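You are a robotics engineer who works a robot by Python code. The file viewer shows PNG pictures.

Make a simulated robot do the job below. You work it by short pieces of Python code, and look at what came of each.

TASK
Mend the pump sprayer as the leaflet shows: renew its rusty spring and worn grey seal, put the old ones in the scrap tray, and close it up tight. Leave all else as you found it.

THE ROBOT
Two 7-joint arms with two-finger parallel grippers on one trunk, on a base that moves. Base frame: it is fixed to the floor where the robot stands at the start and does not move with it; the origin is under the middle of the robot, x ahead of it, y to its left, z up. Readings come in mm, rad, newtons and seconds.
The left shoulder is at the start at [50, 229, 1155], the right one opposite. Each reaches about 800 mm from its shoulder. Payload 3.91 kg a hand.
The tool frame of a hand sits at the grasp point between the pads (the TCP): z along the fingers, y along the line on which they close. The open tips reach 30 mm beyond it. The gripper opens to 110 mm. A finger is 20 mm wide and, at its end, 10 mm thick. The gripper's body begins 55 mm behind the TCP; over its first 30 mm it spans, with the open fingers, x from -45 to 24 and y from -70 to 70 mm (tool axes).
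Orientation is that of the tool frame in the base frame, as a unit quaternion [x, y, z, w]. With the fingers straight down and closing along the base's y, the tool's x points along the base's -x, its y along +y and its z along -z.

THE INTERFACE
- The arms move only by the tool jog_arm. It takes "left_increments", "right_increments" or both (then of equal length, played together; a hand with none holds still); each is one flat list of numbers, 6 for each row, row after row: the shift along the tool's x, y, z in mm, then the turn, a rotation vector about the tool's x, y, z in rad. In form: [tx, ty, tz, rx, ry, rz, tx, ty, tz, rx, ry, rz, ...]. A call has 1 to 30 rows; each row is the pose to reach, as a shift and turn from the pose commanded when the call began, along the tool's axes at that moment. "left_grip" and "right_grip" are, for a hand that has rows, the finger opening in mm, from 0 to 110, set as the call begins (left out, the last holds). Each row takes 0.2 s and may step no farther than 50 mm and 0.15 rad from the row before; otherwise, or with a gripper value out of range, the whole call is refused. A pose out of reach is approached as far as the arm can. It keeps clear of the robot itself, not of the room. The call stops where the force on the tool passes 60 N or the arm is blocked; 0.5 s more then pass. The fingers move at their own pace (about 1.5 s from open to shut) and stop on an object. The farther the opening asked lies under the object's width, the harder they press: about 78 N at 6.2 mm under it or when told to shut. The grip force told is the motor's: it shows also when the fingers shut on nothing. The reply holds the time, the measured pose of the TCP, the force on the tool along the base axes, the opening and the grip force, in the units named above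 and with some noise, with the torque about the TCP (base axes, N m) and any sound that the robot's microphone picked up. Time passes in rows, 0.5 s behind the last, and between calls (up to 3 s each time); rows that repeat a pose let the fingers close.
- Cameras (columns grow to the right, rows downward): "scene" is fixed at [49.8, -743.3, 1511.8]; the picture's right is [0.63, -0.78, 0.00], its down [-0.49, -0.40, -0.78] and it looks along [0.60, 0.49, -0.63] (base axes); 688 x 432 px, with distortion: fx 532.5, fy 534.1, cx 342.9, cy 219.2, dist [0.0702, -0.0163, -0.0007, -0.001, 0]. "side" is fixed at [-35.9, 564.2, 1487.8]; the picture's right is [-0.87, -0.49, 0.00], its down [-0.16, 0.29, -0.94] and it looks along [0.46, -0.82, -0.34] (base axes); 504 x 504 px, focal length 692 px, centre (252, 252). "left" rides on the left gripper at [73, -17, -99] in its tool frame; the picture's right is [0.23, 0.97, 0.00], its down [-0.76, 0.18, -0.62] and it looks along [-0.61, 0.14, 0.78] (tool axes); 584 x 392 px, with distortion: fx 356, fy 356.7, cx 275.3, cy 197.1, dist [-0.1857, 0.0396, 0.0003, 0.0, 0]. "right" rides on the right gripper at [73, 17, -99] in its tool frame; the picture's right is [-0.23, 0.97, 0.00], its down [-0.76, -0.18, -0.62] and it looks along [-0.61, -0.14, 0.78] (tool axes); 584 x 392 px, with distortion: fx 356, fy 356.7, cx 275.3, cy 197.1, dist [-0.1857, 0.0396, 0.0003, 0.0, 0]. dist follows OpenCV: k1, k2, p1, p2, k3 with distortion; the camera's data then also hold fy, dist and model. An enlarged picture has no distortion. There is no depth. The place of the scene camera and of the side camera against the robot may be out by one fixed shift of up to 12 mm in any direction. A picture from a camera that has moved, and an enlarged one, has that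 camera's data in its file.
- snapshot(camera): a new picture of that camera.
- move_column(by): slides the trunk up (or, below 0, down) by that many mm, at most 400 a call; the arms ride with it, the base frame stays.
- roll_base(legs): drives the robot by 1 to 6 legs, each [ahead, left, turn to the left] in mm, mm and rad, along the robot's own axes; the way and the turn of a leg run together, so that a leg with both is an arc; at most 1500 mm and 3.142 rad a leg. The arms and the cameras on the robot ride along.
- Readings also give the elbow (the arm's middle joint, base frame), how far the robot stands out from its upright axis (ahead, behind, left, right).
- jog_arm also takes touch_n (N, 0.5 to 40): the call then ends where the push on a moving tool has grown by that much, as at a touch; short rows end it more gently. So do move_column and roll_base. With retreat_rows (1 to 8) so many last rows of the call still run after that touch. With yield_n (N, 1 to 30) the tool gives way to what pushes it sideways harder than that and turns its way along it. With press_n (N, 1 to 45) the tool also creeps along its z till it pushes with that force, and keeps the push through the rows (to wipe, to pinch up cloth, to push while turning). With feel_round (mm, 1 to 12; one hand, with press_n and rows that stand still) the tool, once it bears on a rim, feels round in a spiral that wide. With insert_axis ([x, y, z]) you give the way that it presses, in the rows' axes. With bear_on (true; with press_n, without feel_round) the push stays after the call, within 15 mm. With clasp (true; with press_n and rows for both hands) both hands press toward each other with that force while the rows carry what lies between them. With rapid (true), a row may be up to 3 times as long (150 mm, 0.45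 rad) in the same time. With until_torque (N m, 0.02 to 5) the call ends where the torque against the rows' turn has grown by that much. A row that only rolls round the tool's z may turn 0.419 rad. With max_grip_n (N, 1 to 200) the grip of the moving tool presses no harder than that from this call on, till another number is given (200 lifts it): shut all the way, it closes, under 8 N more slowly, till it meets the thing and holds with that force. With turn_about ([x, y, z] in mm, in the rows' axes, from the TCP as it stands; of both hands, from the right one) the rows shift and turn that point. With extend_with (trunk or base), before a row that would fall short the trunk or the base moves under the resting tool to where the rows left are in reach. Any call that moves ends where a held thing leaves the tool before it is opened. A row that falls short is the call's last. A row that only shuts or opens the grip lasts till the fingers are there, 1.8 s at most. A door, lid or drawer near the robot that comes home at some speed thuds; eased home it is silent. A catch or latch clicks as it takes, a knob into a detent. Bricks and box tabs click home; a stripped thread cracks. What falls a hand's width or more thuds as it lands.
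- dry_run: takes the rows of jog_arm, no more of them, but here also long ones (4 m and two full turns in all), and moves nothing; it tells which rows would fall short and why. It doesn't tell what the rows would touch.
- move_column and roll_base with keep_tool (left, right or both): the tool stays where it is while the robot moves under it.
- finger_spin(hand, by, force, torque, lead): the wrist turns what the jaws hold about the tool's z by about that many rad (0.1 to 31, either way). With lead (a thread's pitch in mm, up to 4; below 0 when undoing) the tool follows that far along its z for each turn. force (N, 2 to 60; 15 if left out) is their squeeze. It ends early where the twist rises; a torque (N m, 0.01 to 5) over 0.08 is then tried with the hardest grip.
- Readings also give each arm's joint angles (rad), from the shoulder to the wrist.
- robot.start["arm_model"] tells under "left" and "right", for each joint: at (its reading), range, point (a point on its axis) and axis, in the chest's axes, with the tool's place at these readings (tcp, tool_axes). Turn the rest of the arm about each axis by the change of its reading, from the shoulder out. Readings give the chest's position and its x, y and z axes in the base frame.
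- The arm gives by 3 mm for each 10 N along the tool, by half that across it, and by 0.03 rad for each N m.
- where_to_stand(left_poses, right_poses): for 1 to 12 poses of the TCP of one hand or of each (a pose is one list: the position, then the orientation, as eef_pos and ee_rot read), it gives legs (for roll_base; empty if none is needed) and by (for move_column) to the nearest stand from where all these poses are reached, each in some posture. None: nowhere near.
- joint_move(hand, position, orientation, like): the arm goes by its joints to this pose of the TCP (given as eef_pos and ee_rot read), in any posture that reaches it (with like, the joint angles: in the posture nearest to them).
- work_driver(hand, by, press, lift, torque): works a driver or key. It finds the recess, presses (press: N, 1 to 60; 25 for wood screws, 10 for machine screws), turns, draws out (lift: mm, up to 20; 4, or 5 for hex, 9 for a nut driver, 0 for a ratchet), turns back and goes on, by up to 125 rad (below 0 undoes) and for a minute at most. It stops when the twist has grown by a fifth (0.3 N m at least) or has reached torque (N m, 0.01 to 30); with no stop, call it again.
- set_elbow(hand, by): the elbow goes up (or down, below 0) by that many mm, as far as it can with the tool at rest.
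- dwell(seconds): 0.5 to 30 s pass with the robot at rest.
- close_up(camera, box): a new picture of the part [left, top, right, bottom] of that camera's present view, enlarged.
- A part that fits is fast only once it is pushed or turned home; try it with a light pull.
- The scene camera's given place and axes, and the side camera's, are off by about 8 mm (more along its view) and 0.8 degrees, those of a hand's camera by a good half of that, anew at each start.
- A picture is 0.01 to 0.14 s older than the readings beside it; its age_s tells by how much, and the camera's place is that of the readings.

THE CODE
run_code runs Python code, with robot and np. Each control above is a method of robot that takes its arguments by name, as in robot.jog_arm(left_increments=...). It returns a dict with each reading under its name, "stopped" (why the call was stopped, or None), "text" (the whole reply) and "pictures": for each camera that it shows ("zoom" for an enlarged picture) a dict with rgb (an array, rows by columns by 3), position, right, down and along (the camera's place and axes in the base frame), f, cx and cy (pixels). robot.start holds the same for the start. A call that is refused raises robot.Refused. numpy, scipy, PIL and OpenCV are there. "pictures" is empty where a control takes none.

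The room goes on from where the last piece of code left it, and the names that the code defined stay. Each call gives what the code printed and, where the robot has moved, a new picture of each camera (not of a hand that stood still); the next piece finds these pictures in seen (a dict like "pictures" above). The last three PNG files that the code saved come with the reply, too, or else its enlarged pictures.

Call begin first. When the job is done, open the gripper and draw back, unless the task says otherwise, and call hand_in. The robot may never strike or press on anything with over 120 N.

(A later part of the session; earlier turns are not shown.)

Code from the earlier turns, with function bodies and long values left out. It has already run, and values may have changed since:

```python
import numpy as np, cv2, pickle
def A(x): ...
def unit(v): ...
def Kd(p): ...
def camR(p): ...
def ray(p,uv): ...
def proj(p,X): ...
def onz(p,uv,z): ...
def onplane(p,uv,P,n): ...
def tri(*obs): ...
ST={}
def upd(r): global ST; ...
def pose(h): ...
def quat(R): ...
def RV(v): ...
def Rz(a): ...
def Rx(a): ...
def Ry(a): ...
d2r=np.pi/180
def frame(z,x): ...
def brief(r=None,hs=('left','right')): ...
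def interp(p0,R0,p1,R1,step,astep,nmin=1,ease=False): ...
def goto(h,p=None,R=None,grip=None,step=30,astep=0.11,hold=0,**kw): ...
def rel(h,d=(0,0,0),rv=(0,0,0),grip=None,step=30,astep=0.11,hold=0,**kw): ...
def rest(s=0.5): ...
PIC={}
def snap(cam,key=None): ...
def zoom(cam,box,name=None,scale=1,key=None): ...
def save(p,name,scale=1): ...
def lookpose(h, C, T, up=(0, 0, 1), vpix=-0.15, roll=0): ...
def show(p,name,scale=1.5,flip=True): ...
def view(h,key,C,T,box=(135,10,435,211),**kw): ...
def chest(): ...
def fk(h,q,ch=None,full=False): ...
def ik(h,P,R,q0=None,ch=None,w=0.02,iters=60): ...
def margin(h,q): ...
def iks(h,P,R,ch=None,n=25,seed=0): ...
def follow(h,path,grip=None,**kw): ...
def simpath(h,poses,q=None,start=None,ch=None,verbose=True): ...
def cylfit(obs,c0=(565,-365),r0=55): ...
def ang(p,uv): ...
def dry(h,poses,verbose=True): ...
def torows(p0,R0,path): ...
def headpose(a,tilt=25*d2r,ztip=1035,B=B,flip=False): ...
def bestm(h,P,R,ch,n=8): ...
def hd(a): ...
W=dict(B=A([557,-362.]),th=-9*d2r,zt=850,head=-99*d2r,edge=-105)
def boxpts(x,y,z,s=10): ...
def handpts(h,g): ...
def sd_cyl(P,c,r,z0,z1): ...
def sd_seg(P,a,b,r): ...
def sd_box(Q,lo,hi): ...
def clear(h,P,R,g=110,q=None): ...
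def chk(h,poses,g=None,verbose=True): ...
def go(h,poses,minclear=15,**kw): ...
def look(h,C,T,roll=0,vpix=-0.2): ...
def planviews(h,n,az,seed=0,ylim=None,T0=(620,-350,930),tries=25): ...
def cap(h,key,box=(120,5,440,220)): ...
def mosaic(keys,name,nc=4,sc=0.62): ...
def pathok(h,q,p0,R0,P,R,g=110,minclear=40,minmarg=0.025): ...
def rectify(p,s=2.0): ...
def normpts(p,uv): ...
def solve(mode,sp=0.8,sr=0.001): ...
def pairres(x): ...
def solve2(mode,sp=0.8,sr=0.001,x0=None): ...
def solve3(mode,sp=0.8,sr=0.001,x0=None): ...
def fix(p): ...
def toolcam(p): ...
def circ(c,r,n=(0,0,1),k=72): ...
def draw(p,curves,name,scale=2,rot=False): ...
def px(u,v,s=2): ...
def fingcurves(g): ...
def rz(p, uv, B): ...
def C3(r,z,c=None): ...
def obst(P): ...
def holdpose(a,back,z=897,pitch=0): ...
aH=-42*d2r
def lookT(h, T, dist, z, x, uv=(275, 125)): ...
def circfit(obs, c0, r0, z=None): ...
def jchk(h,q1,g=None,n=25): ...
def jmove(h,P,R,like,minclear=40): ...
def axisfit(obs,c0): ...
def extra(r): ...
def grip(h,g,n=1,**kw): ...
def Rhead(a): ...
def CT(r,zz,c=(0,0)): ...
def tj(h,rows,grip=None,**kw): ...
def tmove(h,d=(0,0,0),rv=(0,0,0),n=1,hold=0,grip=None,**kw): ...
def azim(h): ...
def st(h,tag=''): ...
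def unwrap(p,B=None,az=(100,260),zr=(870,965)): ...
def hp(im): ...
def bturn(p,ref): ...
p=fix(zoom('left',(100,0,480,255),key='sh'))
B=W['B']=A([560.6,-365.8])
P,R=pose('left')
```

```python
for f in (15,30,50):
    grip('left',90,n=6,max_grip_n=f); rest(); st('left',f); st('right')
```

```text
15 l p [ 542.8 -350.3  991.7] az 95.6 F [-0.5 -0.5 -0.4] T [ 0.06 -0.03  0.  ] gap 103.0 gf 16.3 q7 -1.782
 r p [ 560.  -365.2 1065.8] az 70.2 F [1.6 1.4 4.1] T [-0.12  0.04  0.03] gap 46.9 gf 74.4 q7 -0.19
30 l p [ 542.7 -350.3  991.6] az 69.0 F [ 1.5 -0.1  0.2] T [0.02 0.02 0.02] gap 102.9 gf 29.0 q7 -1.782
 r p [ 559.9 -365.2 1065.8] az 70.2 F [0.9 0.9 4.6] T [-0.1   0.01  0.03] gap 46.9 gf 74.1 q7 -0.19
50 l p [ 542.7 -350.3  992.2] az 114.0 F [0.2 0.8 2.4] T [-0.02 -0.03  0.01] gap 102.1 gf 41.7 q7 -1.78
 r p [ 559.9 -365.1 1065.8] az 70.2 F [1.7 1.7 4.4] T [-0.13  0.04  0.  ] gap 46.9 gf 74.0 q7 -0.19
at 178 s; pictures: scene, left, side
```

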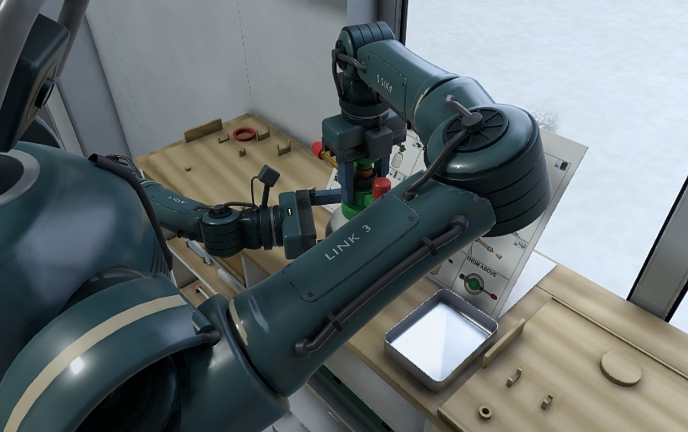

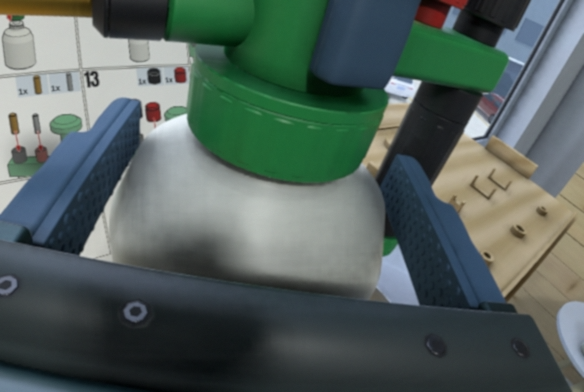

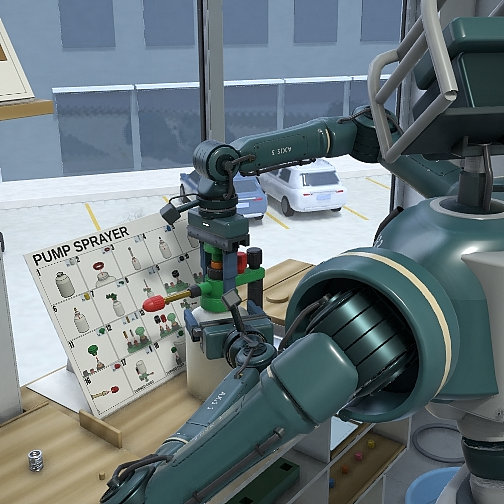

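```python
tmove('left',(-2.5,0,0),n=2,hold=1); rest(); st('left')
LOG=[]
for i in range(8):
    tmove('right',rv=(0,0,-0.035),n=2,hold=2); st('right'); print('      left F',A(ST['left_force']),'T',A(ST['left_wrist_torque']),ST['left_finger_gap'],ST['left_gripper_force'],A(ST['left_eef_pos']))
    if abs(ST['right_wrist_torque'][2])>2.2: break
```

```text
l p [ 542.5 -350.4  992.1] az 128.0 F [0.4 2.8 6.2] T [-0.08 -0.04 -0.05] gap 102.1 gf 40.3 q7 -1.777
 r p [ 559.7 -365.6 1065.8] az 71.0 F [1.  2.6 3. ] T [ 0.    0.09 -0.52] gap 46.9 gf 73.8 q7 -0.206
      left F [-1.5  0.6  5.7] T [-0.09 -0.08  0.43] 102.0 40.7 [ 541.9 -350.4  991. ]
 r p [ 559.4 -366.3 1063.7] az 72.3 F [-0.5  3.9  2.3] T [-0.13  0.1  -1.  ] gap 46.9 gf 73.7 q7 -0.23
      left F [-3.1 -1.6  7.4] T [-0.13 -0.11  0.87] 101.1 43.1 [ 540.8 -350.   991.3]
 r p [ 559.4 -366.4 1063.6] az 74.2 F [-0.4  2.8  2.2] T [-0.08  0.08 -1.13] gap 46.9 gf 73.8 q7 -0.262
      left F [ 0.1 -3.4  9.3] T [-0.12 -0.2   0.93] 100.2 44.1 [ 540.9 -350.   993. ]
 r p [ 559.6 -366.2 1063.6] az 75.4 F [-0.6  3.2  1.9] T [-0.06  0.04 -1.42] gap 46.9 gf 73.3 q7 -0.283
      left F [-1.3 -3.8  9.8] T [-0.22 -0.15  1.1 ] 99.7 42.7 [ 540.9 -350.1  993.2]
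 r p [ 559.9 -366.4 1063.5] az 77.4 F [-0.3  2.1  3.3] T [ 0.    0.06 -1.45] gap 46.9 gf 73.8 q7 -0.314
      left F [ 0.  -2.8 10.7] T [-0.2  -0.14  1.11] 99.5 40.3 [ 541.3 -349.9  993.5]
 r p [ 559.9 -366.5 1063.5] az 79.7 F [0.6 1.5 3.3] T [-0.04  0.09 -1.28] gap 46.9 gf 74.0 q7 -0.354
      left F [-1.  -3.2 10.5] T [-0.27 -0.13  1.18] 99.5 45.7 [ 541.  -351.1  993.4]
 r p [ 559.9 -366.5 1063.5] az 81.8 F [0.9 1.3 2.4] T [-0.02  0.07 -1.15] gap 46.8 gf 73.5 q7 -0.389
      left F [-1.  -2.3  9.8] T [-0.25 -0.13  1.16] 99.5 46.0 [ 541.  -351.1  993.4]
 r p [ 559.9 -366.2 1063.5] az 84.6 F [0.6 1.  3.8] T [ 0.    0.09 -0.8 ] gap 46.5 gf 71.2 q7 -0.438
      left F [-0.7 -2.9 10.6] T [-0.24 -0.14  1.01] 99.5 44.7 [ 541.  -351.   993.4]
at 186 s; pictures: scene, right, left, side
```

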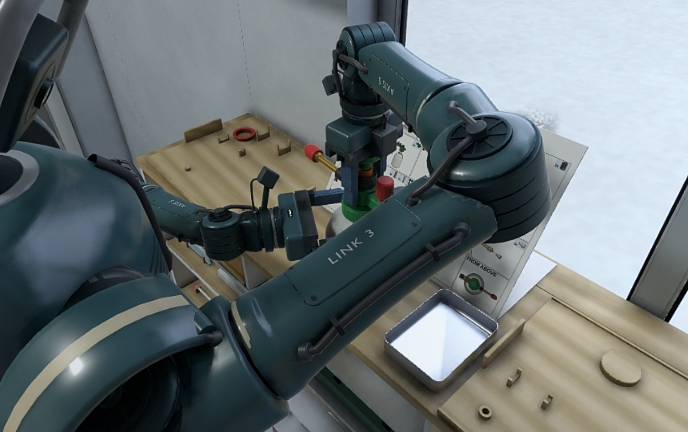

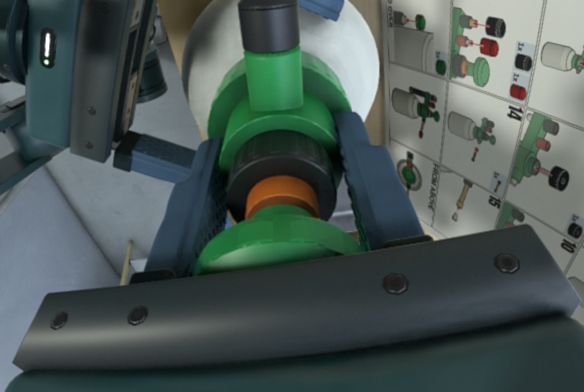

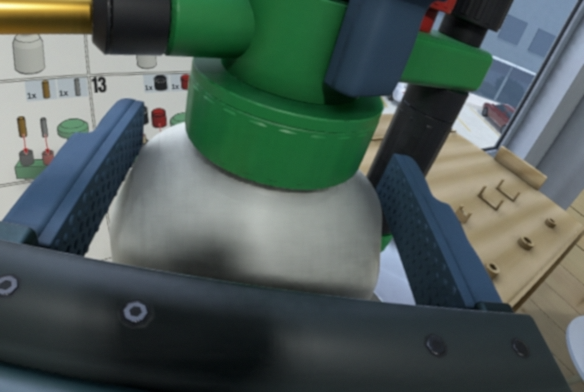

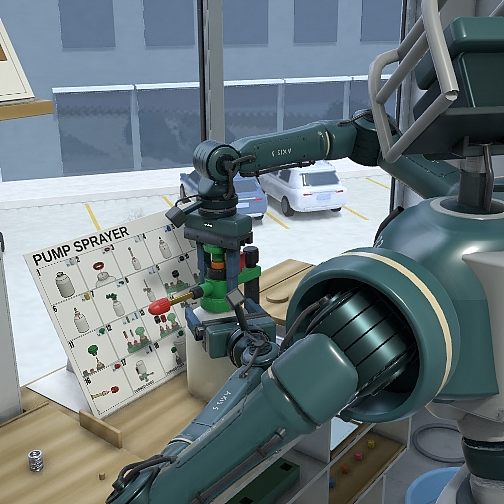

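```python
def both(tag=''):
    st('right',tag); print('      left F',A(ST['left_force']),'T',A(ST['left_wrist_torque']),ST['left_finger_gap'],ST['left_gripper_force'],A(ST['left_eef_pos']))
for i in range(6):
    tmove('right',rv=(0,0,-0.05),n=2,hold=2); both()
    if abs(ST['right_wrist_torque'][2])>2.2: break
```

```text
r p [ 559.7 -366.3 1063.5] az 87.9 F [ 1.6 -0.2  3.8] T [-0.02  0.01 -0.45] gap 46.1 gf 68.7 q7 -0.494
      left F [ 0.2 -1.2 10.3] T [-0.22 -0.1   0.69] 99.5 45.0 [ 541.  -350.9  993.4]
 r p [ 559.7 -366.5 1063.5] az 90.6 F [ 1.5 -0.3  2.4] T [ 0.03  0.07 -0.59] gap 46.2 gf 67.0 q7 -0.541
      left F [ 0.2 -0.3  9.4] T [-0.24 -0.13  0.68] 99.5 45.9 [ 541.  -350.9  993.4]
 r p [ 559.7 -366.5 1063.5] az 92.9 F [0.9 1.9 3.1] T [-0.04  0.1  -1.  ] gap 46.2 gf 67.8 q7 -0.579
      left F [-0.4 -1.1 10.5] T [-0.25 -0.08  0.81] 99.5 46.0 [ 540.9 -350.9  993.4]
 r p [ 559.6 -366.4 1063.5] az 95.2 F [0.4 0.3 3.9] T [-0.02  0.06 -1.29] gap 46.3 gf 69.0 q7 -0.616
      left F [-1.3 -2.2 10.1] T [-0.23 -0.11  1.08] 99.5 45.8 [ 540.7 -350.9  993.4]
 r p [ 559.6 -366.4 1063.5] az 97.7 F [-0.1  2.4  3. ] T [-0.02  0.11 -1.38] gap 46.3 gf 70.2 q7 -0.66
      left F [-0.9 -1.7  9.8] T [-0.18 -0.14  1.23] 99.4 45.7 [ 540.7 -351.   993.5]
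 r p [ 559.7 -366.5 1065. ] az 102.3 F [-0.6  1.1  2.4] T [-0.05  0.06 -0.54] gap 46.6 gf 71.5 q7 -0.737
      left F [ 0.7  0.4 14.5] T [-0.15 -0.25  0.29] 91.4 7.8 [ 541.2 -350.8  996. ]
at 192 s; pictures: scene, right, left, side
```

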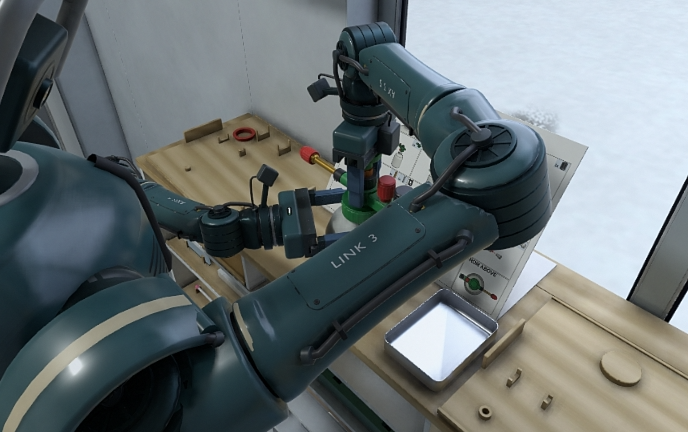

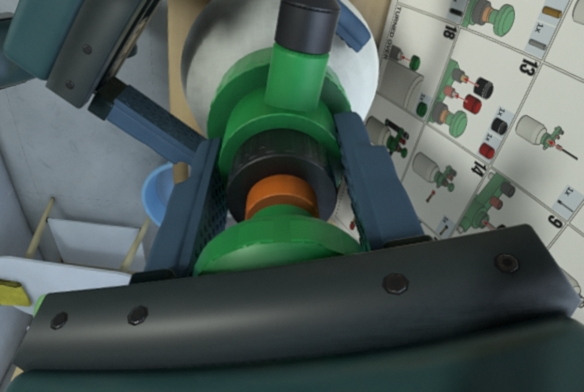

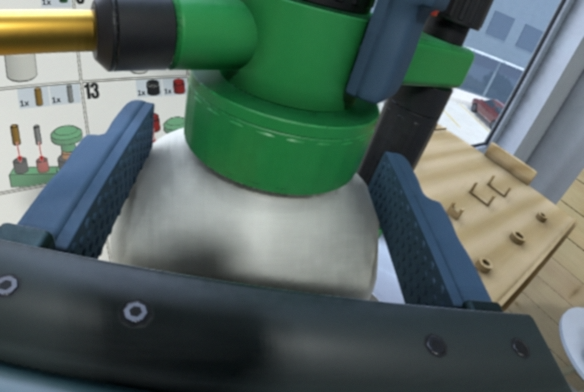

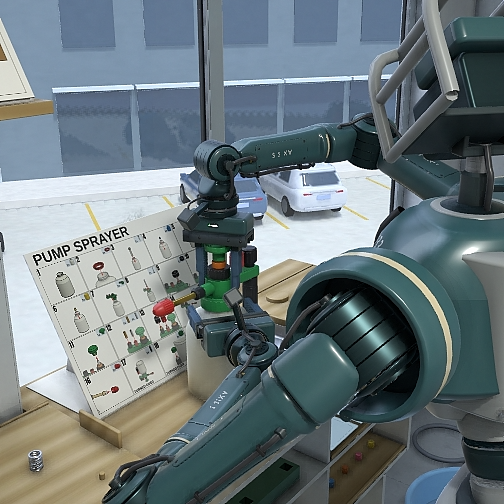

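```python
grip('left',110,n=3); tmove('left',(3,0,0),hold=1)
go('left',[holdpose(aH,120,z=992)],minclear=-50,step=15); rest(); both()
tmove('right',(0,0,5),n=3,hold=2); st('right')
for i in range(3):
    tmove('right',rv=(0,0,-0.06),n=2,hold=2); st('right')
tmove('right',(0,0,-8),n=3,hold=2); st('right')
z=toolcam(zoom('right',(170,0,410,161),'a.png',1.5))
```

```text
r p [ 560.1 -366.6 1065. ] az 103.2 F [-0.5 -0.8  4.7] T [-0.01  0.07 -0.08] gap 46.6 gf 70.9 q7 -0.752
      left F [ 0.1  1.1 -0.1] T [-0.03  0.    0.01] 110.0 0.1 [ 471.7 -286.3  993.8]
 r p [ 560.1 -366.3 1065. ] az 103.2 F [-2.  -3.6 14.2] T [-0.24  0.11 -0.01] gap 46.6 gf 71.0 q7 -0.754
 r p [ 560.6 -364.7 1064.7] az 106.3 F [-0.6  0.1 13.3] T [-0.07  0.16 -0.18] gap 46.6 gf 71.5 q7 -0.803
 r p [ 560.1 -364.3 1064.7] az 110.0 F [-0.9  0.2 13.8] T [-0.09  0.16 -0.25] gap 46.6 gf 71.1 q7 -0.862
 r p [ 560.  -365.9 1065.2] az 113.3 F [-0.6 -0.2 13.9] T [-0.09  0.17 -0.29] gap 46.6 gf 70.8 q7 -0.92
 r p [ 559.4 -366.4 1064.9] az 113.7 F [-0.6  0.9 -3. ] T [0.06 0.03 0.03] gap 46.6 gf 71.4 q7 -0.929
at 202 s; pictures: scene, right, left, side, a.png
```

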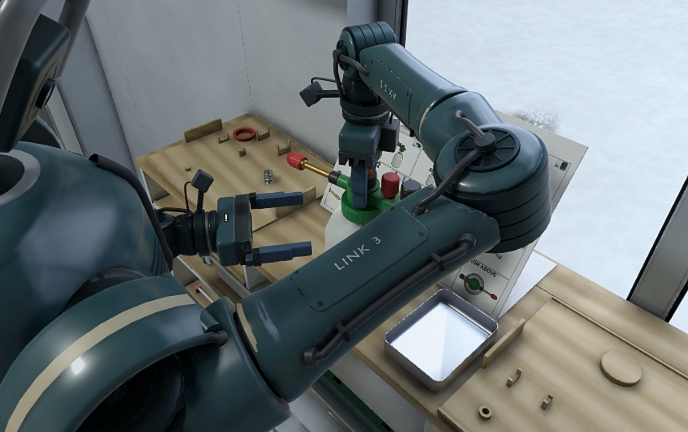

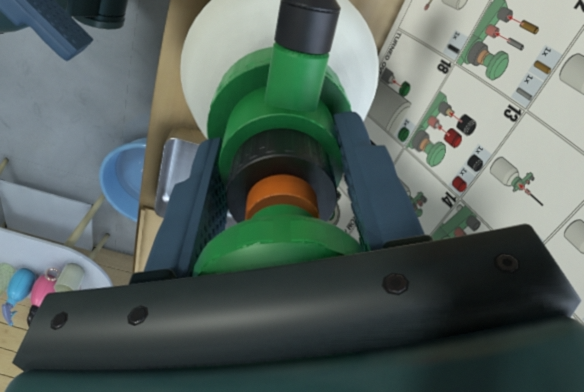

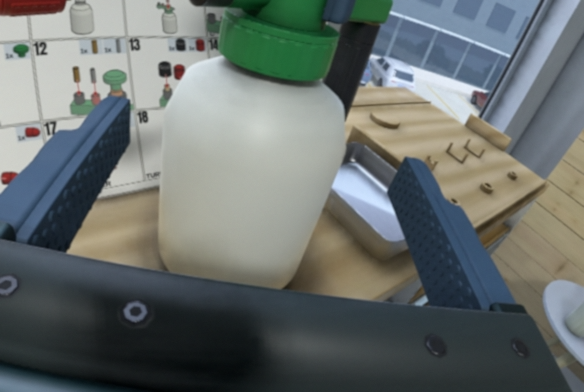

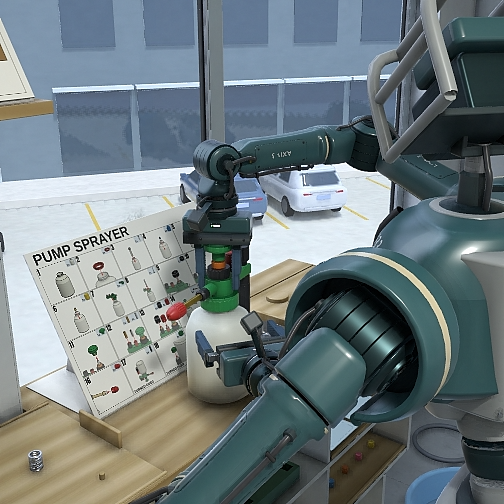

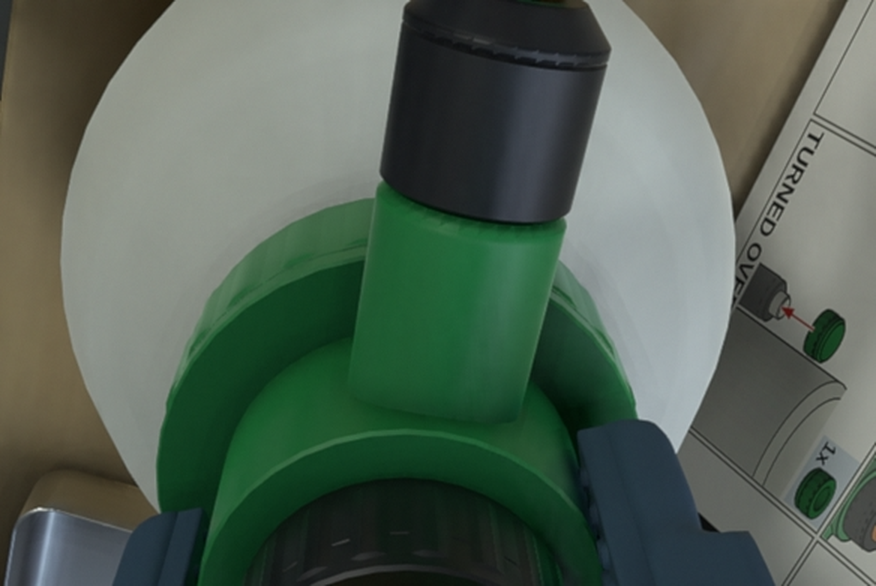

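```python
def slip(z,uv,s):
    X=onz(z,px(*uv,s),22.5); return np.degrees(np.arctan2(X[1],X[0])),X
print(slip(z,(497,60),1.5),slip(z,(478,185),1.5))
sl=slip(z,(492,100),1.5)[0]; print(sl)
tmove('right',(0,0,-4),n=2)
tmove('right',rv=(0,0,-(165+sl-113.7)*d2r),n=14,hold=1); rest(); st('right')
goto('right',A([560.3,-365.8,1067.5]),Rhead((165+sl)*d2r),hold=1)
tmove('right',(0,0,8),n=8,touch_n=5); rest(); st('right')
p=fix(snap('left')); save(unwrap(p,az=(40,220)),'a.png',1.5)
q=fix(zoom('side',(140,230,290,410),'b.png',1.5))
```

```text
(np.float64(21.539895793556944), array([52.96, 20.9 , 22.5 ])) (np.float64(22.160636854109917), array([42.17, 17.17, 22.5 ]))
21.814076385162515
 r p [ 558.5 -366.2 1068.1] az -173.3 F [-0.8  0.9 -4.6] T [ 0.05  0.04 -0.02] gap 46.6 gf 71.2 q7 -2.176
  ! right stopped in row 6 (right hand): the force on the tool changed by as much as was asked; the commanded pose now lies on the row's line, as far along as the tool got ["stopped in row 6 (right hand): the force on the tool changed by as much as was asked; the commanded pose now lies on the row's line, as far along as the tool got"]
 r p [ 561.  -365.8 1065.4] az -172.8 F [ 0.6 -0.3 -3. ] T [ 0.05 -0.01  0.03] gap 46.6 gf 71.2 q7 -2.19
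at 210 s; pictures: scene, right, side, a.png, b.png
```

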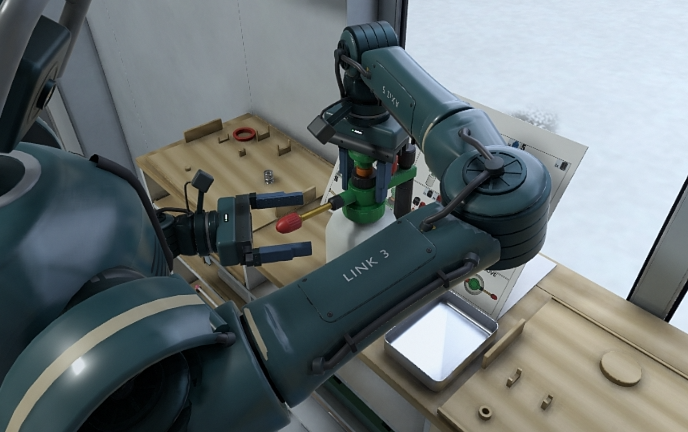

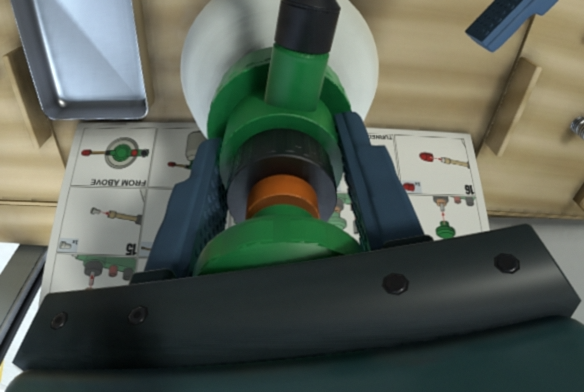

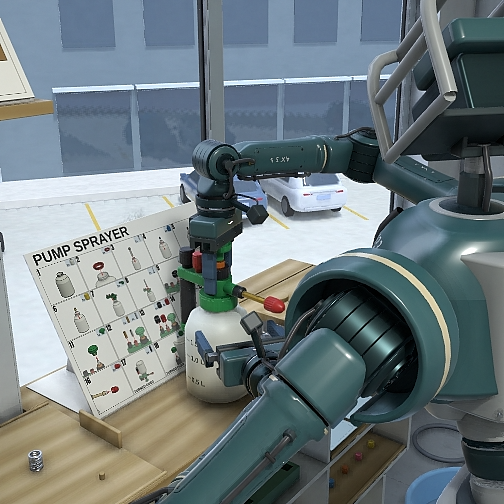

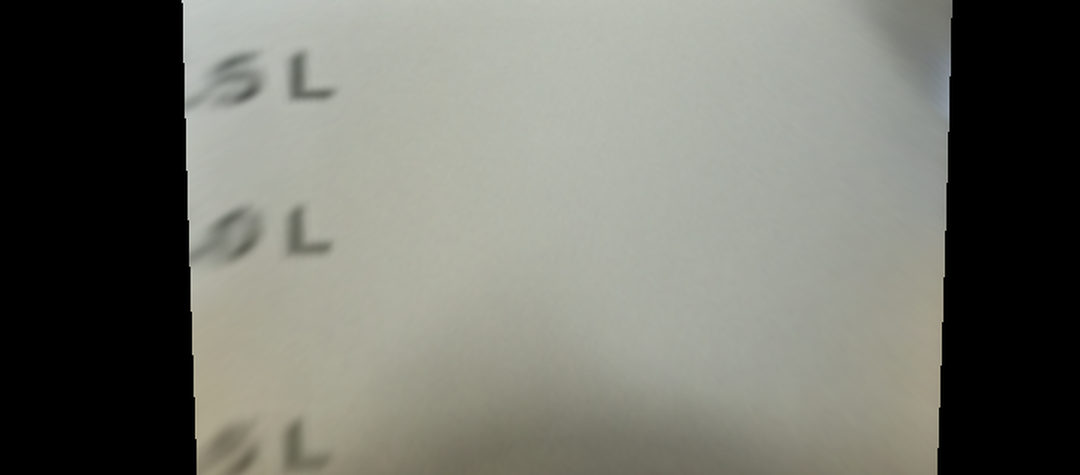

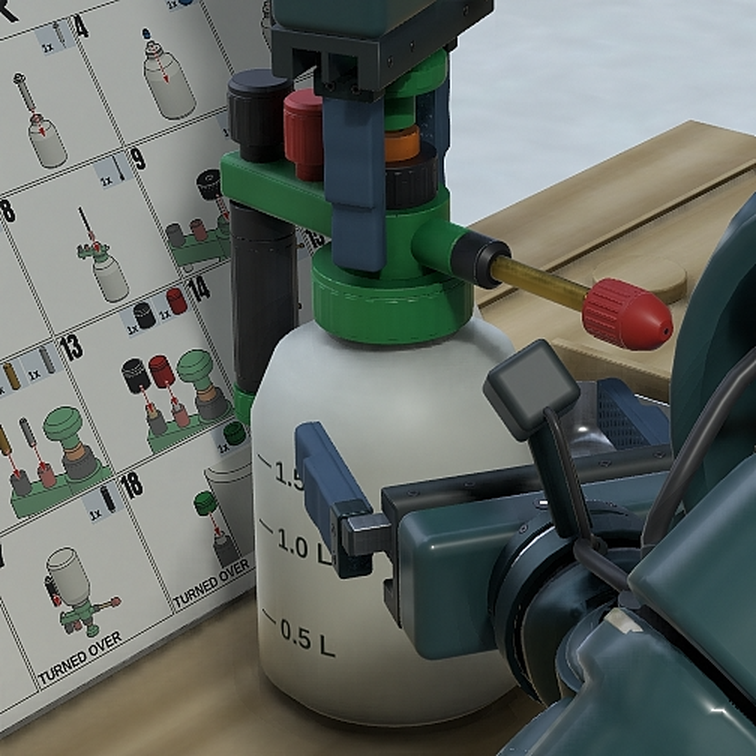

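```python
u=unwrap(fix(PIC['r1']),B=A([560,-365.8]),az=(120,260)); u2=unwrap(q,az=(40,180)); save(np.vstack([u,u2]),'a.png',1.5)
B=W['B']=A([560.5,-365.9]); W['head']=165.3*d2r
tmove('right',(0,0,1.5)); grip('right',62,n=3)
tmove('right',(0,0,-65),n=5,hold=1); rest()
P,R=pose('right'); a0=azim('right')%360
tmove('right',rv=(0,0,(a0-20)*d2r),n=22,hold=1); rest(); 
goto('right',A([*B,1100]),Rhead(20*d2r),step=10,hold=1); rest()
goto('right',A([*B,1064]),Rhead(20*d2r),step=3,touch_n=4); rest(); brief(hs=['right'])
z=toolcam(zoom('right',(170,30,410,191)))
draw(z,[CT(23.6,9.5),CT(33,36.5),CT(19.1,-8.5)],'b.png',1.5)
```

```text
right p [ 562.3 -365.7 1063.6] z [-0.0, 0.002, -1.0] x [0.94, 0.341, 0.0] F [-0.2 -0.2  2.6] T [-0.04  0.   -0.03] gap 62.6 gf 0.0 q [ 2.06  0.24 -1.93  1.5  -1.07  1.4   0.63] el [ 380. -602. 1295.]
t 224.0 stopped None chest [ 106.5 -274.7 1158.5] []
at 224 s; pictures: scene, right, left, side, a.png, b.png
```

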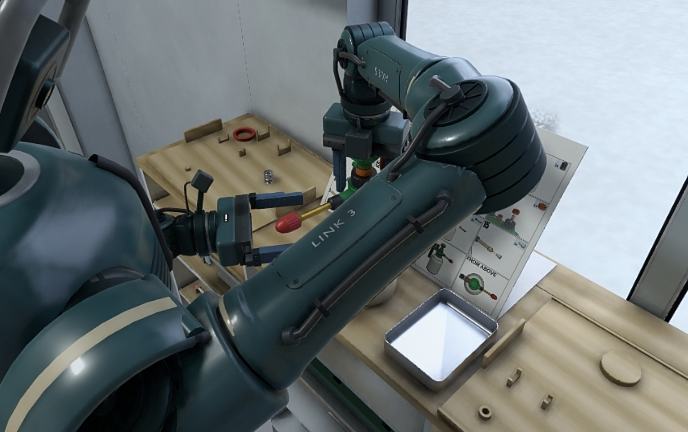

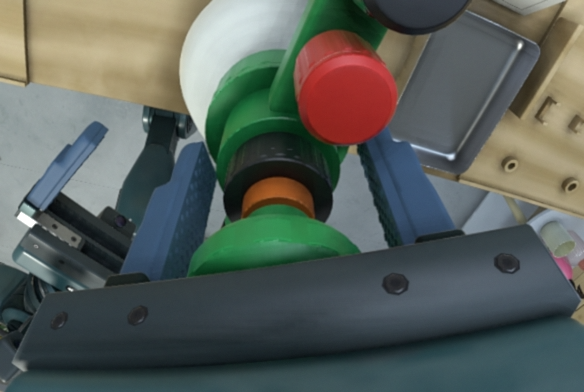

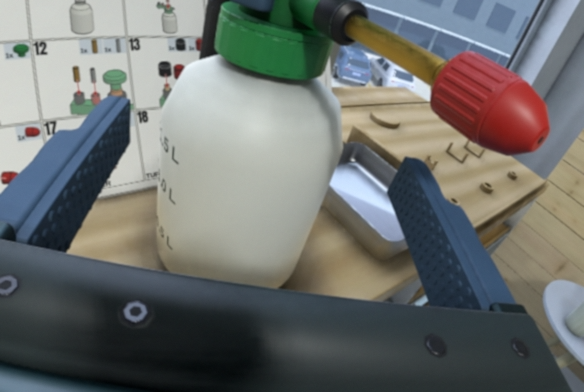

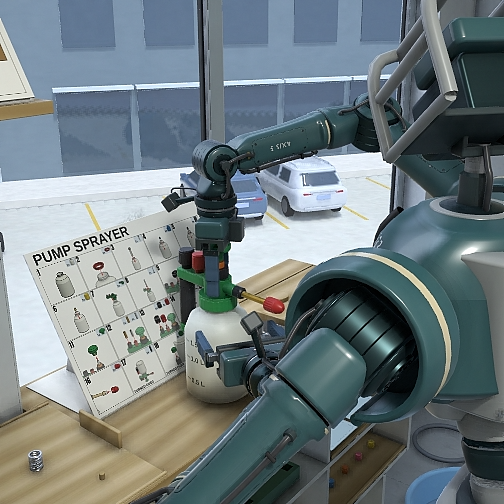

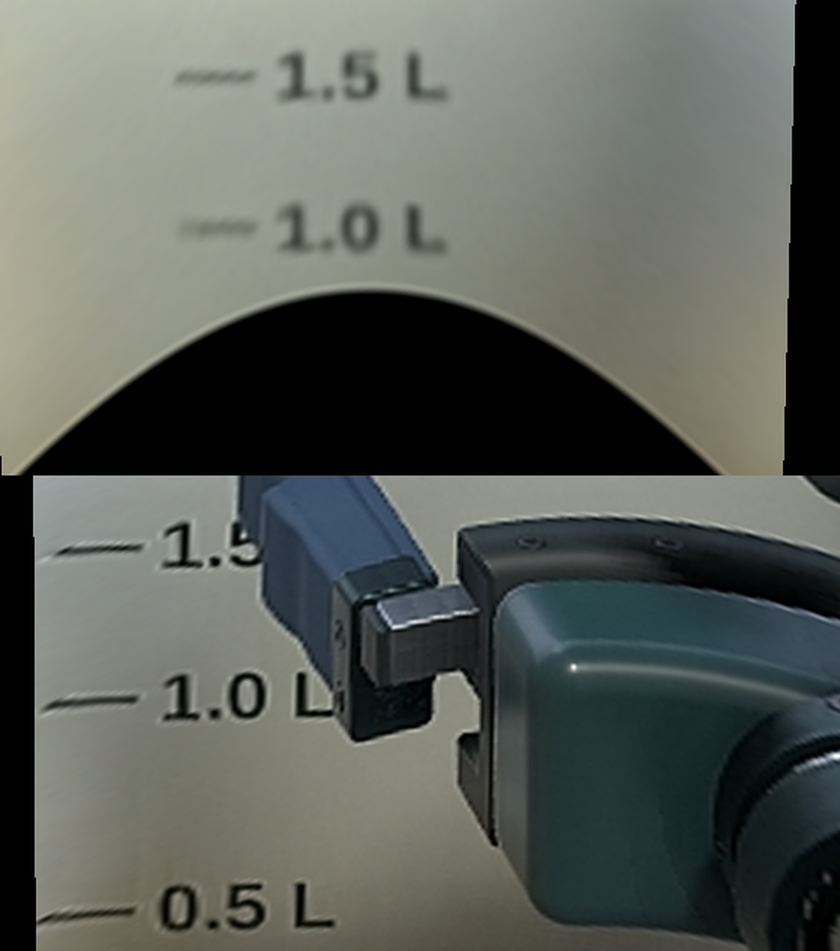

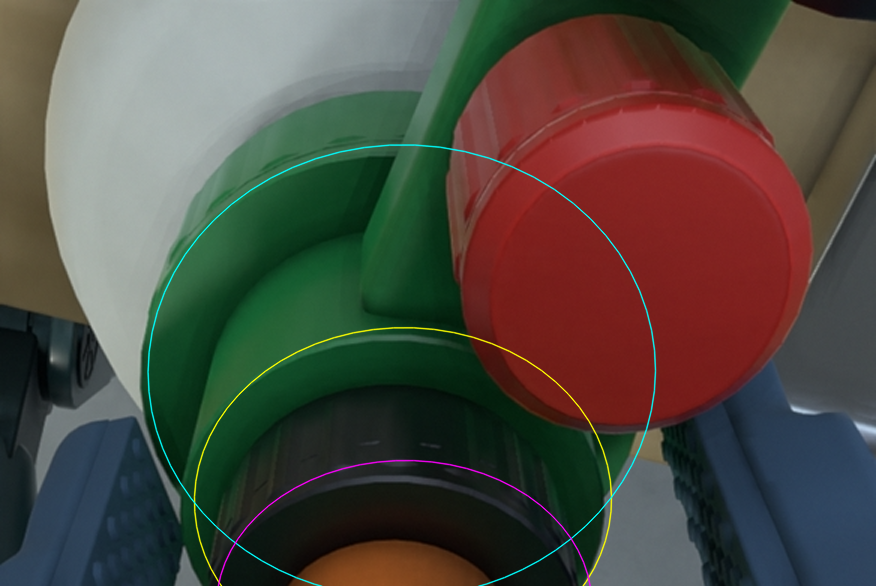

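```python
tmove('right',(-0.6,-1.0,-0.7),hold=1)
grip('right',0,n=8,max_grip_n=20); grip('right',0,n=3,max_grip_n=200); rest(); st('right')
goto('left',*holdpose(aH,70,z=987),step=15); rest(); goto('left',*holdpose(aH,66,z=986.5)); rest()
goto('left',*holdpose(aH,22,z=986.5),step=3,touch_n=3); rest(); both()
grip('left',96,n=5,max_grip_n=30); rest(); both()
tmove('left',(-6,0,0),n=3,hold=1); both()
grip('left',96,n=4,max_grip_n=60); rest(); both()
for i in range(5):
    if ST['left_force'][2]>35: break
    tmove('left',(-3,0,0),n=2,hold=2); both()
brief(hs=['left'])
```

```text
r p [ 560.5 -364.7 1065.2] az 19.9 F [-0.5  0.   2.2] T [-0.01  0.02  0.01] gap 46.7 gf 73.9 q7 0.639
 r p [ 560.4 -364.7 1065.2] az 20.0 F [ 0.2 -0.3  2.8] T [0.   0.03 0.02] gap 46.7 gf 73.9 q7 0.639
      left F [ 0.9 -0.1  0.3] T [ 0.    0.01 -0.02] 110.0 0.0 [ 542.1 -349.4  987.8]
 r p [ 561.1 -365.6 1064.7] az 20.0 F [-1.3 -1.   3.2] T [ 0.02 -0.02 -0.01] gap 46.7 gf 74.5 q7 0.639
      left F [ 1.7  1.6 -0.6] T [-0.02  0.    0.01] 105.0 27.3 [ 543.7 -348.7  987.1]
 r p [ 560.9 -365.6 1064.6] az 20.0 F [-0.2 -2.8  2.9] T [0.05 0.02 0.07] gap 46.7 gf 74.5 q7 0.637
      left F [0.8 4.7 9.5] T [-0.13 -0.12 -0.03] 105.0 27.3 [ 543.5 -348.7  986.8]
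 r p [ 560.9 -365.7 1064.6] az 19.9 F [-1.2 -3.1  2.5] T [ 0.05 -0.02  0.02] gap 46.7 gf 75.1 q7 0.639
      left F [ 1.2  5.3 11.5] T [-0.09 -0.25  0.19] 104.7 60.0 [ 543.5 -348.7  986.7]
 r p [ 560.8 -365.7 1064.6] az 19.9 F [ 1.  -2.1  1.4] T [ 0.03 -0.03  0.01] gap 46.7 gf 74.5 q7 0.639
      left F [ 1.9  5.1 14. ] T [-0.09 -0.22 -0.07] 104.6 59.8 [ 543.4 -348.7  986.6]
 r p [ 560.7 -365.8 1064.6] az 20.0 F [ 0.3 -3.7  2.4] T [ 0.05 -0.04  0.09] gap 46.7 gf 74.7 q7 0.637
      left F [ 1.7  5.1 19.8] T [-0.2  -0.34 -0.04] 104.6 59.2 [ 542.8 -348.8  987.1]
 r p [ 560.7 -365.9 1064.6] az 20.0 F [ 2.2 -3.   2.4] T [0.06 0.06 0.03] gap 46.7 gf 74.5 q7 0.635
      left F [-1.9  6.7 23.4] T [-0.25 -0.4   0.06] 104.6 59.6 [ 542.7 -348.9  986.9]
 r p [ 560.6 -365.9 1064.6] az 20.0 F [ 2.1 -3.2  1.9] T [0.01 0.05 0.05] gap 46.7 gf 74.5 q7 0.635
      left F [ 1.2  5.1 27.8] T [-0.31 -0.45  0.05] 104.6 59.1 [ 542.6 -348.8  986.7]
 r p [ 559.8 -365.5 1064.1] az 20.0 F [ 2.  -3.8  0.7] T [0.01 0.03 0.08] gap 46.7 gf 75.1 q7 0.635
      left F [-0.1  5.8 33.2] T [-0.41 -0.56  0.04] 104.6 59.4 [ 541.6 -348.4  986.7]
left p [ 541.6 -348.4  986.7] z [0.744, -0.665, 0.058] x [-0.05, 0.031, 0.998] F [-0.1  5.8 33.2] T [-0.41 -0.56  0.04] gap 104.6 gf 59.4 q [ 0.63  0.59 -1.27  2.14 -0.73 -0.78 -1.73] el [373.  76. 945.]
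t 244.1 stopped None chest [ 103.7 -274.5 1159.9] ["left joints allow a turn about the tool's z of: [2.269, -3.142]"]
at 244 s; pictures: scene, right, left, side
```

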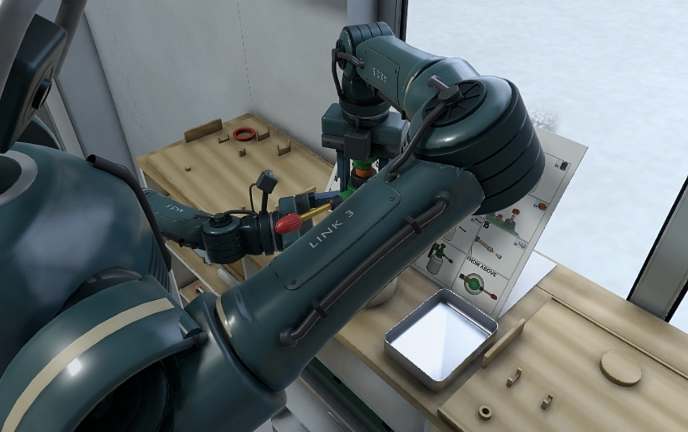

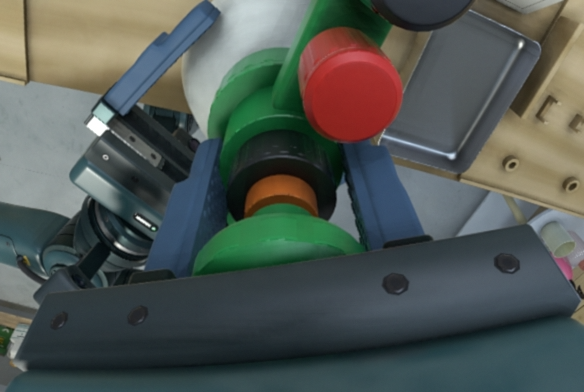

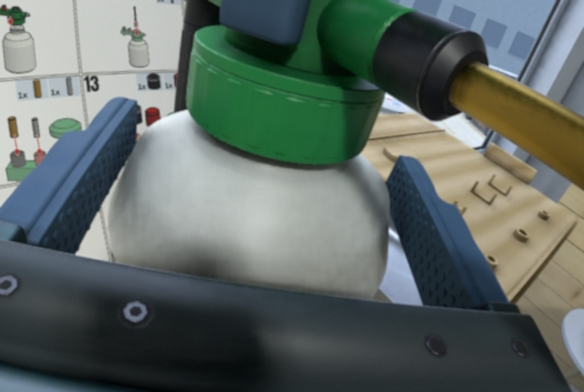

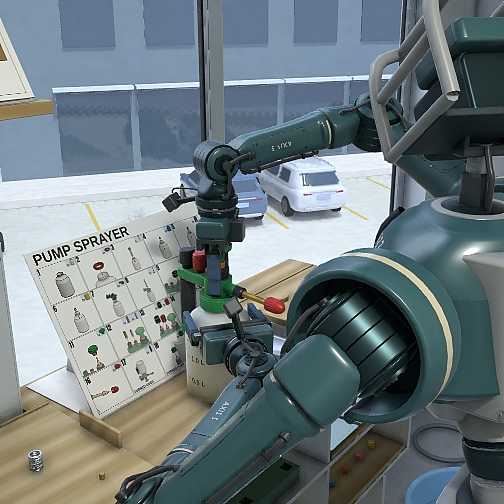

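```python
def marks():
    q=fix(zoom('side',(170,330,250,410))); u=unwrap(q,az=(40,140),zr=(865,892)); return hp(u),u
def redslip():
    p=toolcam(snap('right')); im=p['rgb'].astype(int); m=(im[...,0]>im[...,1]*1.8)&(im[...,0]>90); m[200:]=0; m[:,:120]=0; m[:,450:]=0
    v,u=np.nonzero(m); X=onz(p,(u.mean(),v.mean()),-15); return np.degrees(np.arctan2(X[1],X[0]))
M0,_=marks()
def mshift():
    m,_=marks(); return max((float((np.roll(m,-dx,1)*M0).sum()),dx) for dx in range(-120,121))[1]*0.25
print(redslip())
for i in range(14):
    tmove('right',rv=(0,0,-0.04),n=2,hold=2); both('bottle %.1f slip %.1f'%(mshift(),redslip()))
    if abs(ST['right_wrist_torque'][2])>3.0 or ST['left_finger_gap']<101 or ST['right_finger_gap']>52: break
save(marks()[1],'a.png')
```

```text
33.95375150901139
bottle 0.8 slip 34.0 r p [ 559.7 -365.5 1064.1] az 20.6 F [ 2.4 -2.4  0. ] T [ 0.05  0.06 -0.83] gap 46.7 gf 74.7 q7 0.627
      left F [-0.1  4.5 32.3] T [-0.38 -0.62  0.35] 104.6 59.0 [ 541.4 -348.6  986.7]
bottle 1.8 slip 34.2 r p [ 559.6 -365.5 1064.1] az 21.8 F [ 2.3 -2.2 -0.9] T [ 0.03  0.03 -1.35] gap 46.7 gf 74.5 q7 0.607
      left F [-1.6  1.6 32.9] T [-0.37 -0.62  0.88] 104.6 59.3 [ 541.1 -348.8  986.7]
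bottle 1.8 slip 36.2 r p [ 559.3 -365.7 1064.1] az 24.8 F [-1.4 -2.2  0.1] T [-0.01  0.04 -1.24] gap 46.7 gf 72.9 q7 0.559
      left F [-0.2  2.8 33. ] T [-0.41 -0.63  0.94] 104.7 59.8 [ 541.2 -348.9  986.7]
bottle 2.0 slip 37.3 r p [ 559.4 -365.9 1064.1] az 26.7 F [-2.6 -3.2 -0.5] T [-0.14  0.27 -1.47] gap 46.1 gf 72.6 q7 0.524
      left F [-0.8  1.4 32.9] T [-0.5  -0.64  1.17] 104.6 59.7 [ 542.1 -349.2  986.1]
bottle 2.2 slip 37.9 r p [ 559.7 -365.9 1065. ] az 28.6 F [-1.7 -4.3 -0.4] T [-0.07  0.26 -1.68] gap 46.1 gf 72.0 q7 0.49
      left F [-0.8  3.2 32.6] T [-0.52 -0.55  1.27] 104.5 57.7 [ 542.3 -348.8  986.3]
bottle 3.2 slip 38.1 r p [ 559.8 -366.3 1064.2] az 30.6 F [ 0.5 -3.5  0.8] T [-0.09  0.28 -1.8 ] gap 46.1 gf 71.8 q7 0.456
      left F [-2.5  3.7 34.2] T [-0.57 -0.54  1.33] 103.3 50.5 [ 542.7 -348.   986.7]
bottle 4.5 slip 38.2 r p [ 560.  -366.  1064.2] az 32.6 F [ 0.7 -2.7  0.7] T [-0.13  0.28 -1.96] gap 46.1 gf 72.3 q7 0.424
      left F [-1.2  3.2 34.7] T [-0.52 -0.63  1.41] 103.2 48.5 [ 543.7 -348.6  987.2]
bottle 5.8 slip 38.3 r p [ 561.8 -364.5 1065.5] az 34.2 F [ 2.6 -1.4 -0.3] T [-0.17  0.27 -2.12] gap 46.1 gf 72.1 q7 0.396
      left F [-0.9  2.4 35.3] T [-0.4  -0.64  1.73] 103.1 48.0 [ 544.2 -348.8  987.3]
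bottle 6.8 slip 38.3 r p [ 561.7 -365.  1064.6] az 36.1 F [ 1.6 -0.4  0. ] T [-0.13  0.34 -2.38] gap 46.1 gf 72.3 q7 0.367
      left F [ 0.5  0.7 35.4] T [-0.28 -0.55  1.99] 102.9 46.1 [ 543.1 -348.8  986.3]
bottle 8.8 slip 38.3 r p [ 561.5 -364.9 1064.6] az 38.1 F [1.4 1.5 0.1] T [-0.19  0.33 -2.77] gap 46.1 gf 72.1 q7 0.335
      left F [-2.2  1.8 35.3] T [-0.27 -0.47  2.26] 102.9 46.3 [ 543.  -348.6  985.6]
bottle 10.2 slip 38.3 r p [ 561.4 -365.  1064.7] az 39.5 F [2.1 1.2 0.4] T [-0.16  0.32 -3.  ] gap 46.1 gf 72.7 q7 0.311
      left F [-3.6  1.1 34.6] T [-0.35 -0.55  2.48] 102.9 46.8 [ 542.5 -348.6  985.6]
bottle 12.0 slip 38.3 r p [ 561.5 -365.1 1064.7] az 41.3 F [1.4 1.5 0.1] T [-0.18  0.33 -3.29] gap 46.1 gf 72.5 q7 0.281
      left F [-3.4  0.3 35.8] T [-0.43 -0.59  2.73] 103.2 47.4 [ 542.2 -347.7  985.7]
at 255 s; pictures: scene, right, left, side, a.png
```

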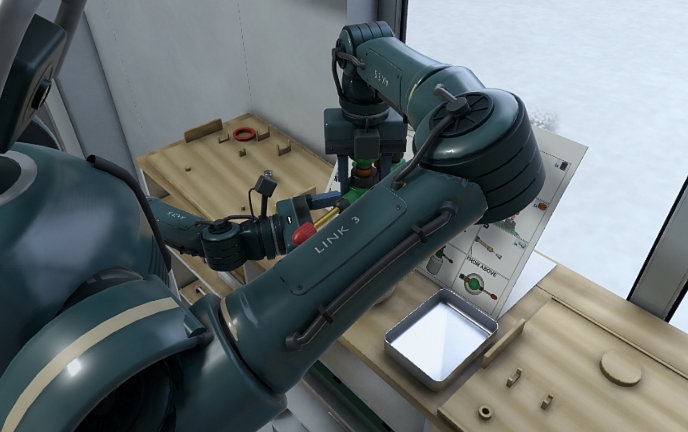

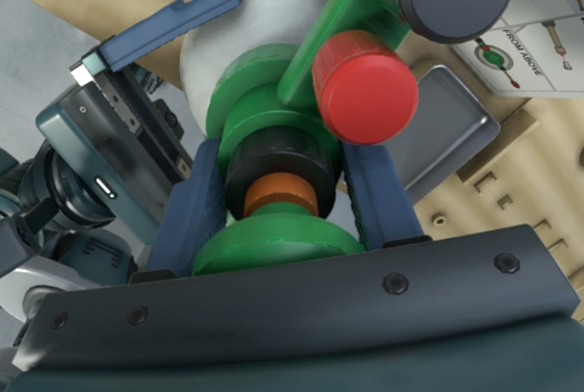

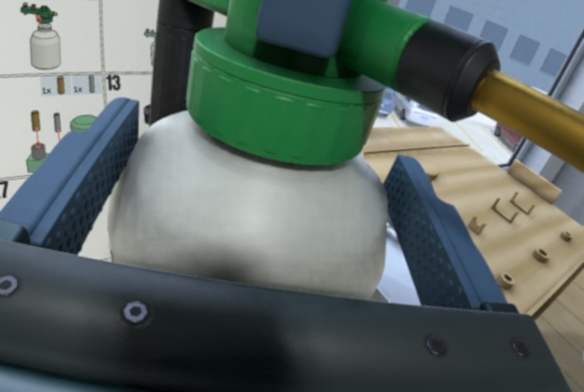

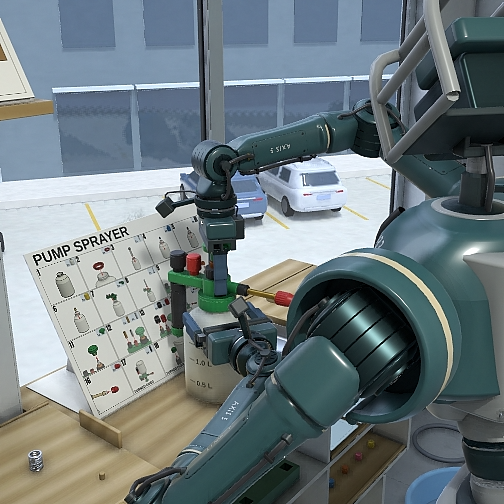

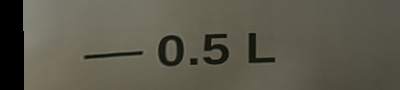

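```python
for i in range(8):
    if ST['right_wrist_torque'][2]>-0.25: break
    tmove('right',rv=(0,0,0.04),n=2,hold=2); both('bottle %.1f slip %.1f'%(mshift(),redslip()))
tmove('left',(12,0,0),n=4,hold=1); both()
grip('left',110,n=3); tmove('left',(8,0,0),n=2,hold=1); grip('right',62,n=3); both()
go('left',[holdpose(aH,120,z=992)],minclear=-50,step=15); rest()
a=fix(zoom('left',(140,0,560,282),'a.png',2,key='n1')); b=fix(zoom('side',(150,250,310,410),'b.png',2,key='n2'))
```

```text
bottle 11.8 slip 38.3 r p [ 561.5 -365.1 1064.7] az 41.2 F [ 3.4  0.3 -0.4] T [-0.17  0.32 -2.29] gap 46.6 gf 72.7 q7 0.283
      left F [-2.9  0.2 34.4] T [-0.46 -0.63  2.64] 103.2 47.4 [ 542.2 -347.6  985.7]
bottle 11.2 slip 38.2 r p [ 560.4 -365.3 1064.2] az 40.2 F [ 3.5 -1.7  1. ] T [-0.11  0.33 -1.72] gap 46.6 gf 72.8 q7 0.3
      left F [-1.1  3.3 35.2] T [-0.44 -0.6   2.09] 103.2 47.4 [ 542.4 -347.9  985.7]
bottle 10.8 slip 38.3 r p [ 560.  -365.8 1064.2] az 39.0 F [ 3.1 -3.8 -0.7] T [-0.09  0.34 -1.09] gap 46.6 gf 73.4 q7 0.321
      left F [-2.5  3.9 34.2] T [-0.55 -0.62  1.47] 103.2 47.7 [ 542.4 -348.1  985.7]
bottle 10.5 slip 38.3 r p [ 559.8 -366.  1065.3] az 37.9 F [ 1.7 -5.   0.4] T [-0.07  0.27 -0.54] gap 46.6 gf 72.9 q7 0.34
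      left F [-1.5  5.2 35.1] T [-0.56 -0.57  0.97] 103.2 48.3 [ 543.2 -349.2  986. ]
bottle 10.0 slip 38.2 r p [ 559.4 -366.1 1065.3] az 36.6 F [ 0.9 -8.1  0.4] T [-0.06  0.3   0.06] gap 46.4 gf 72.6 q7 0.361
      left F [ 0.3  7.2 36. ] T [-0.58 -0.55  0.43] 103.2 47.5 [ 543.1 -349.1  986. ]
 r p [ 559.6 -366.  1065.3] az 36.6 F [-1.7 -7.  -0.5] T [-0.12  0.26 -0.04] gap 46.4 gf 72.4 q7 0.367
      left F [ 0.7  5.5 15. ] T [-0.19 -0.35  0.31] 103.2 47.7 [ 542.4 -348.4  986.9]
 r p [ 561.7 -364.  1064.1] az 36.0 F [1.4 0.7 3. ] T [ 0.01 -0.01  0.02] gap 62.3 gf 0.0 q7 0.379
      left F [0.3 0.8 0.4] T [ 0.03 -0.05  0.  ] 109.9 0.1 [ 542.5 -348.7  986.5]
at 268 s; pictures: scene, right, left, side, a.png, b.png
```

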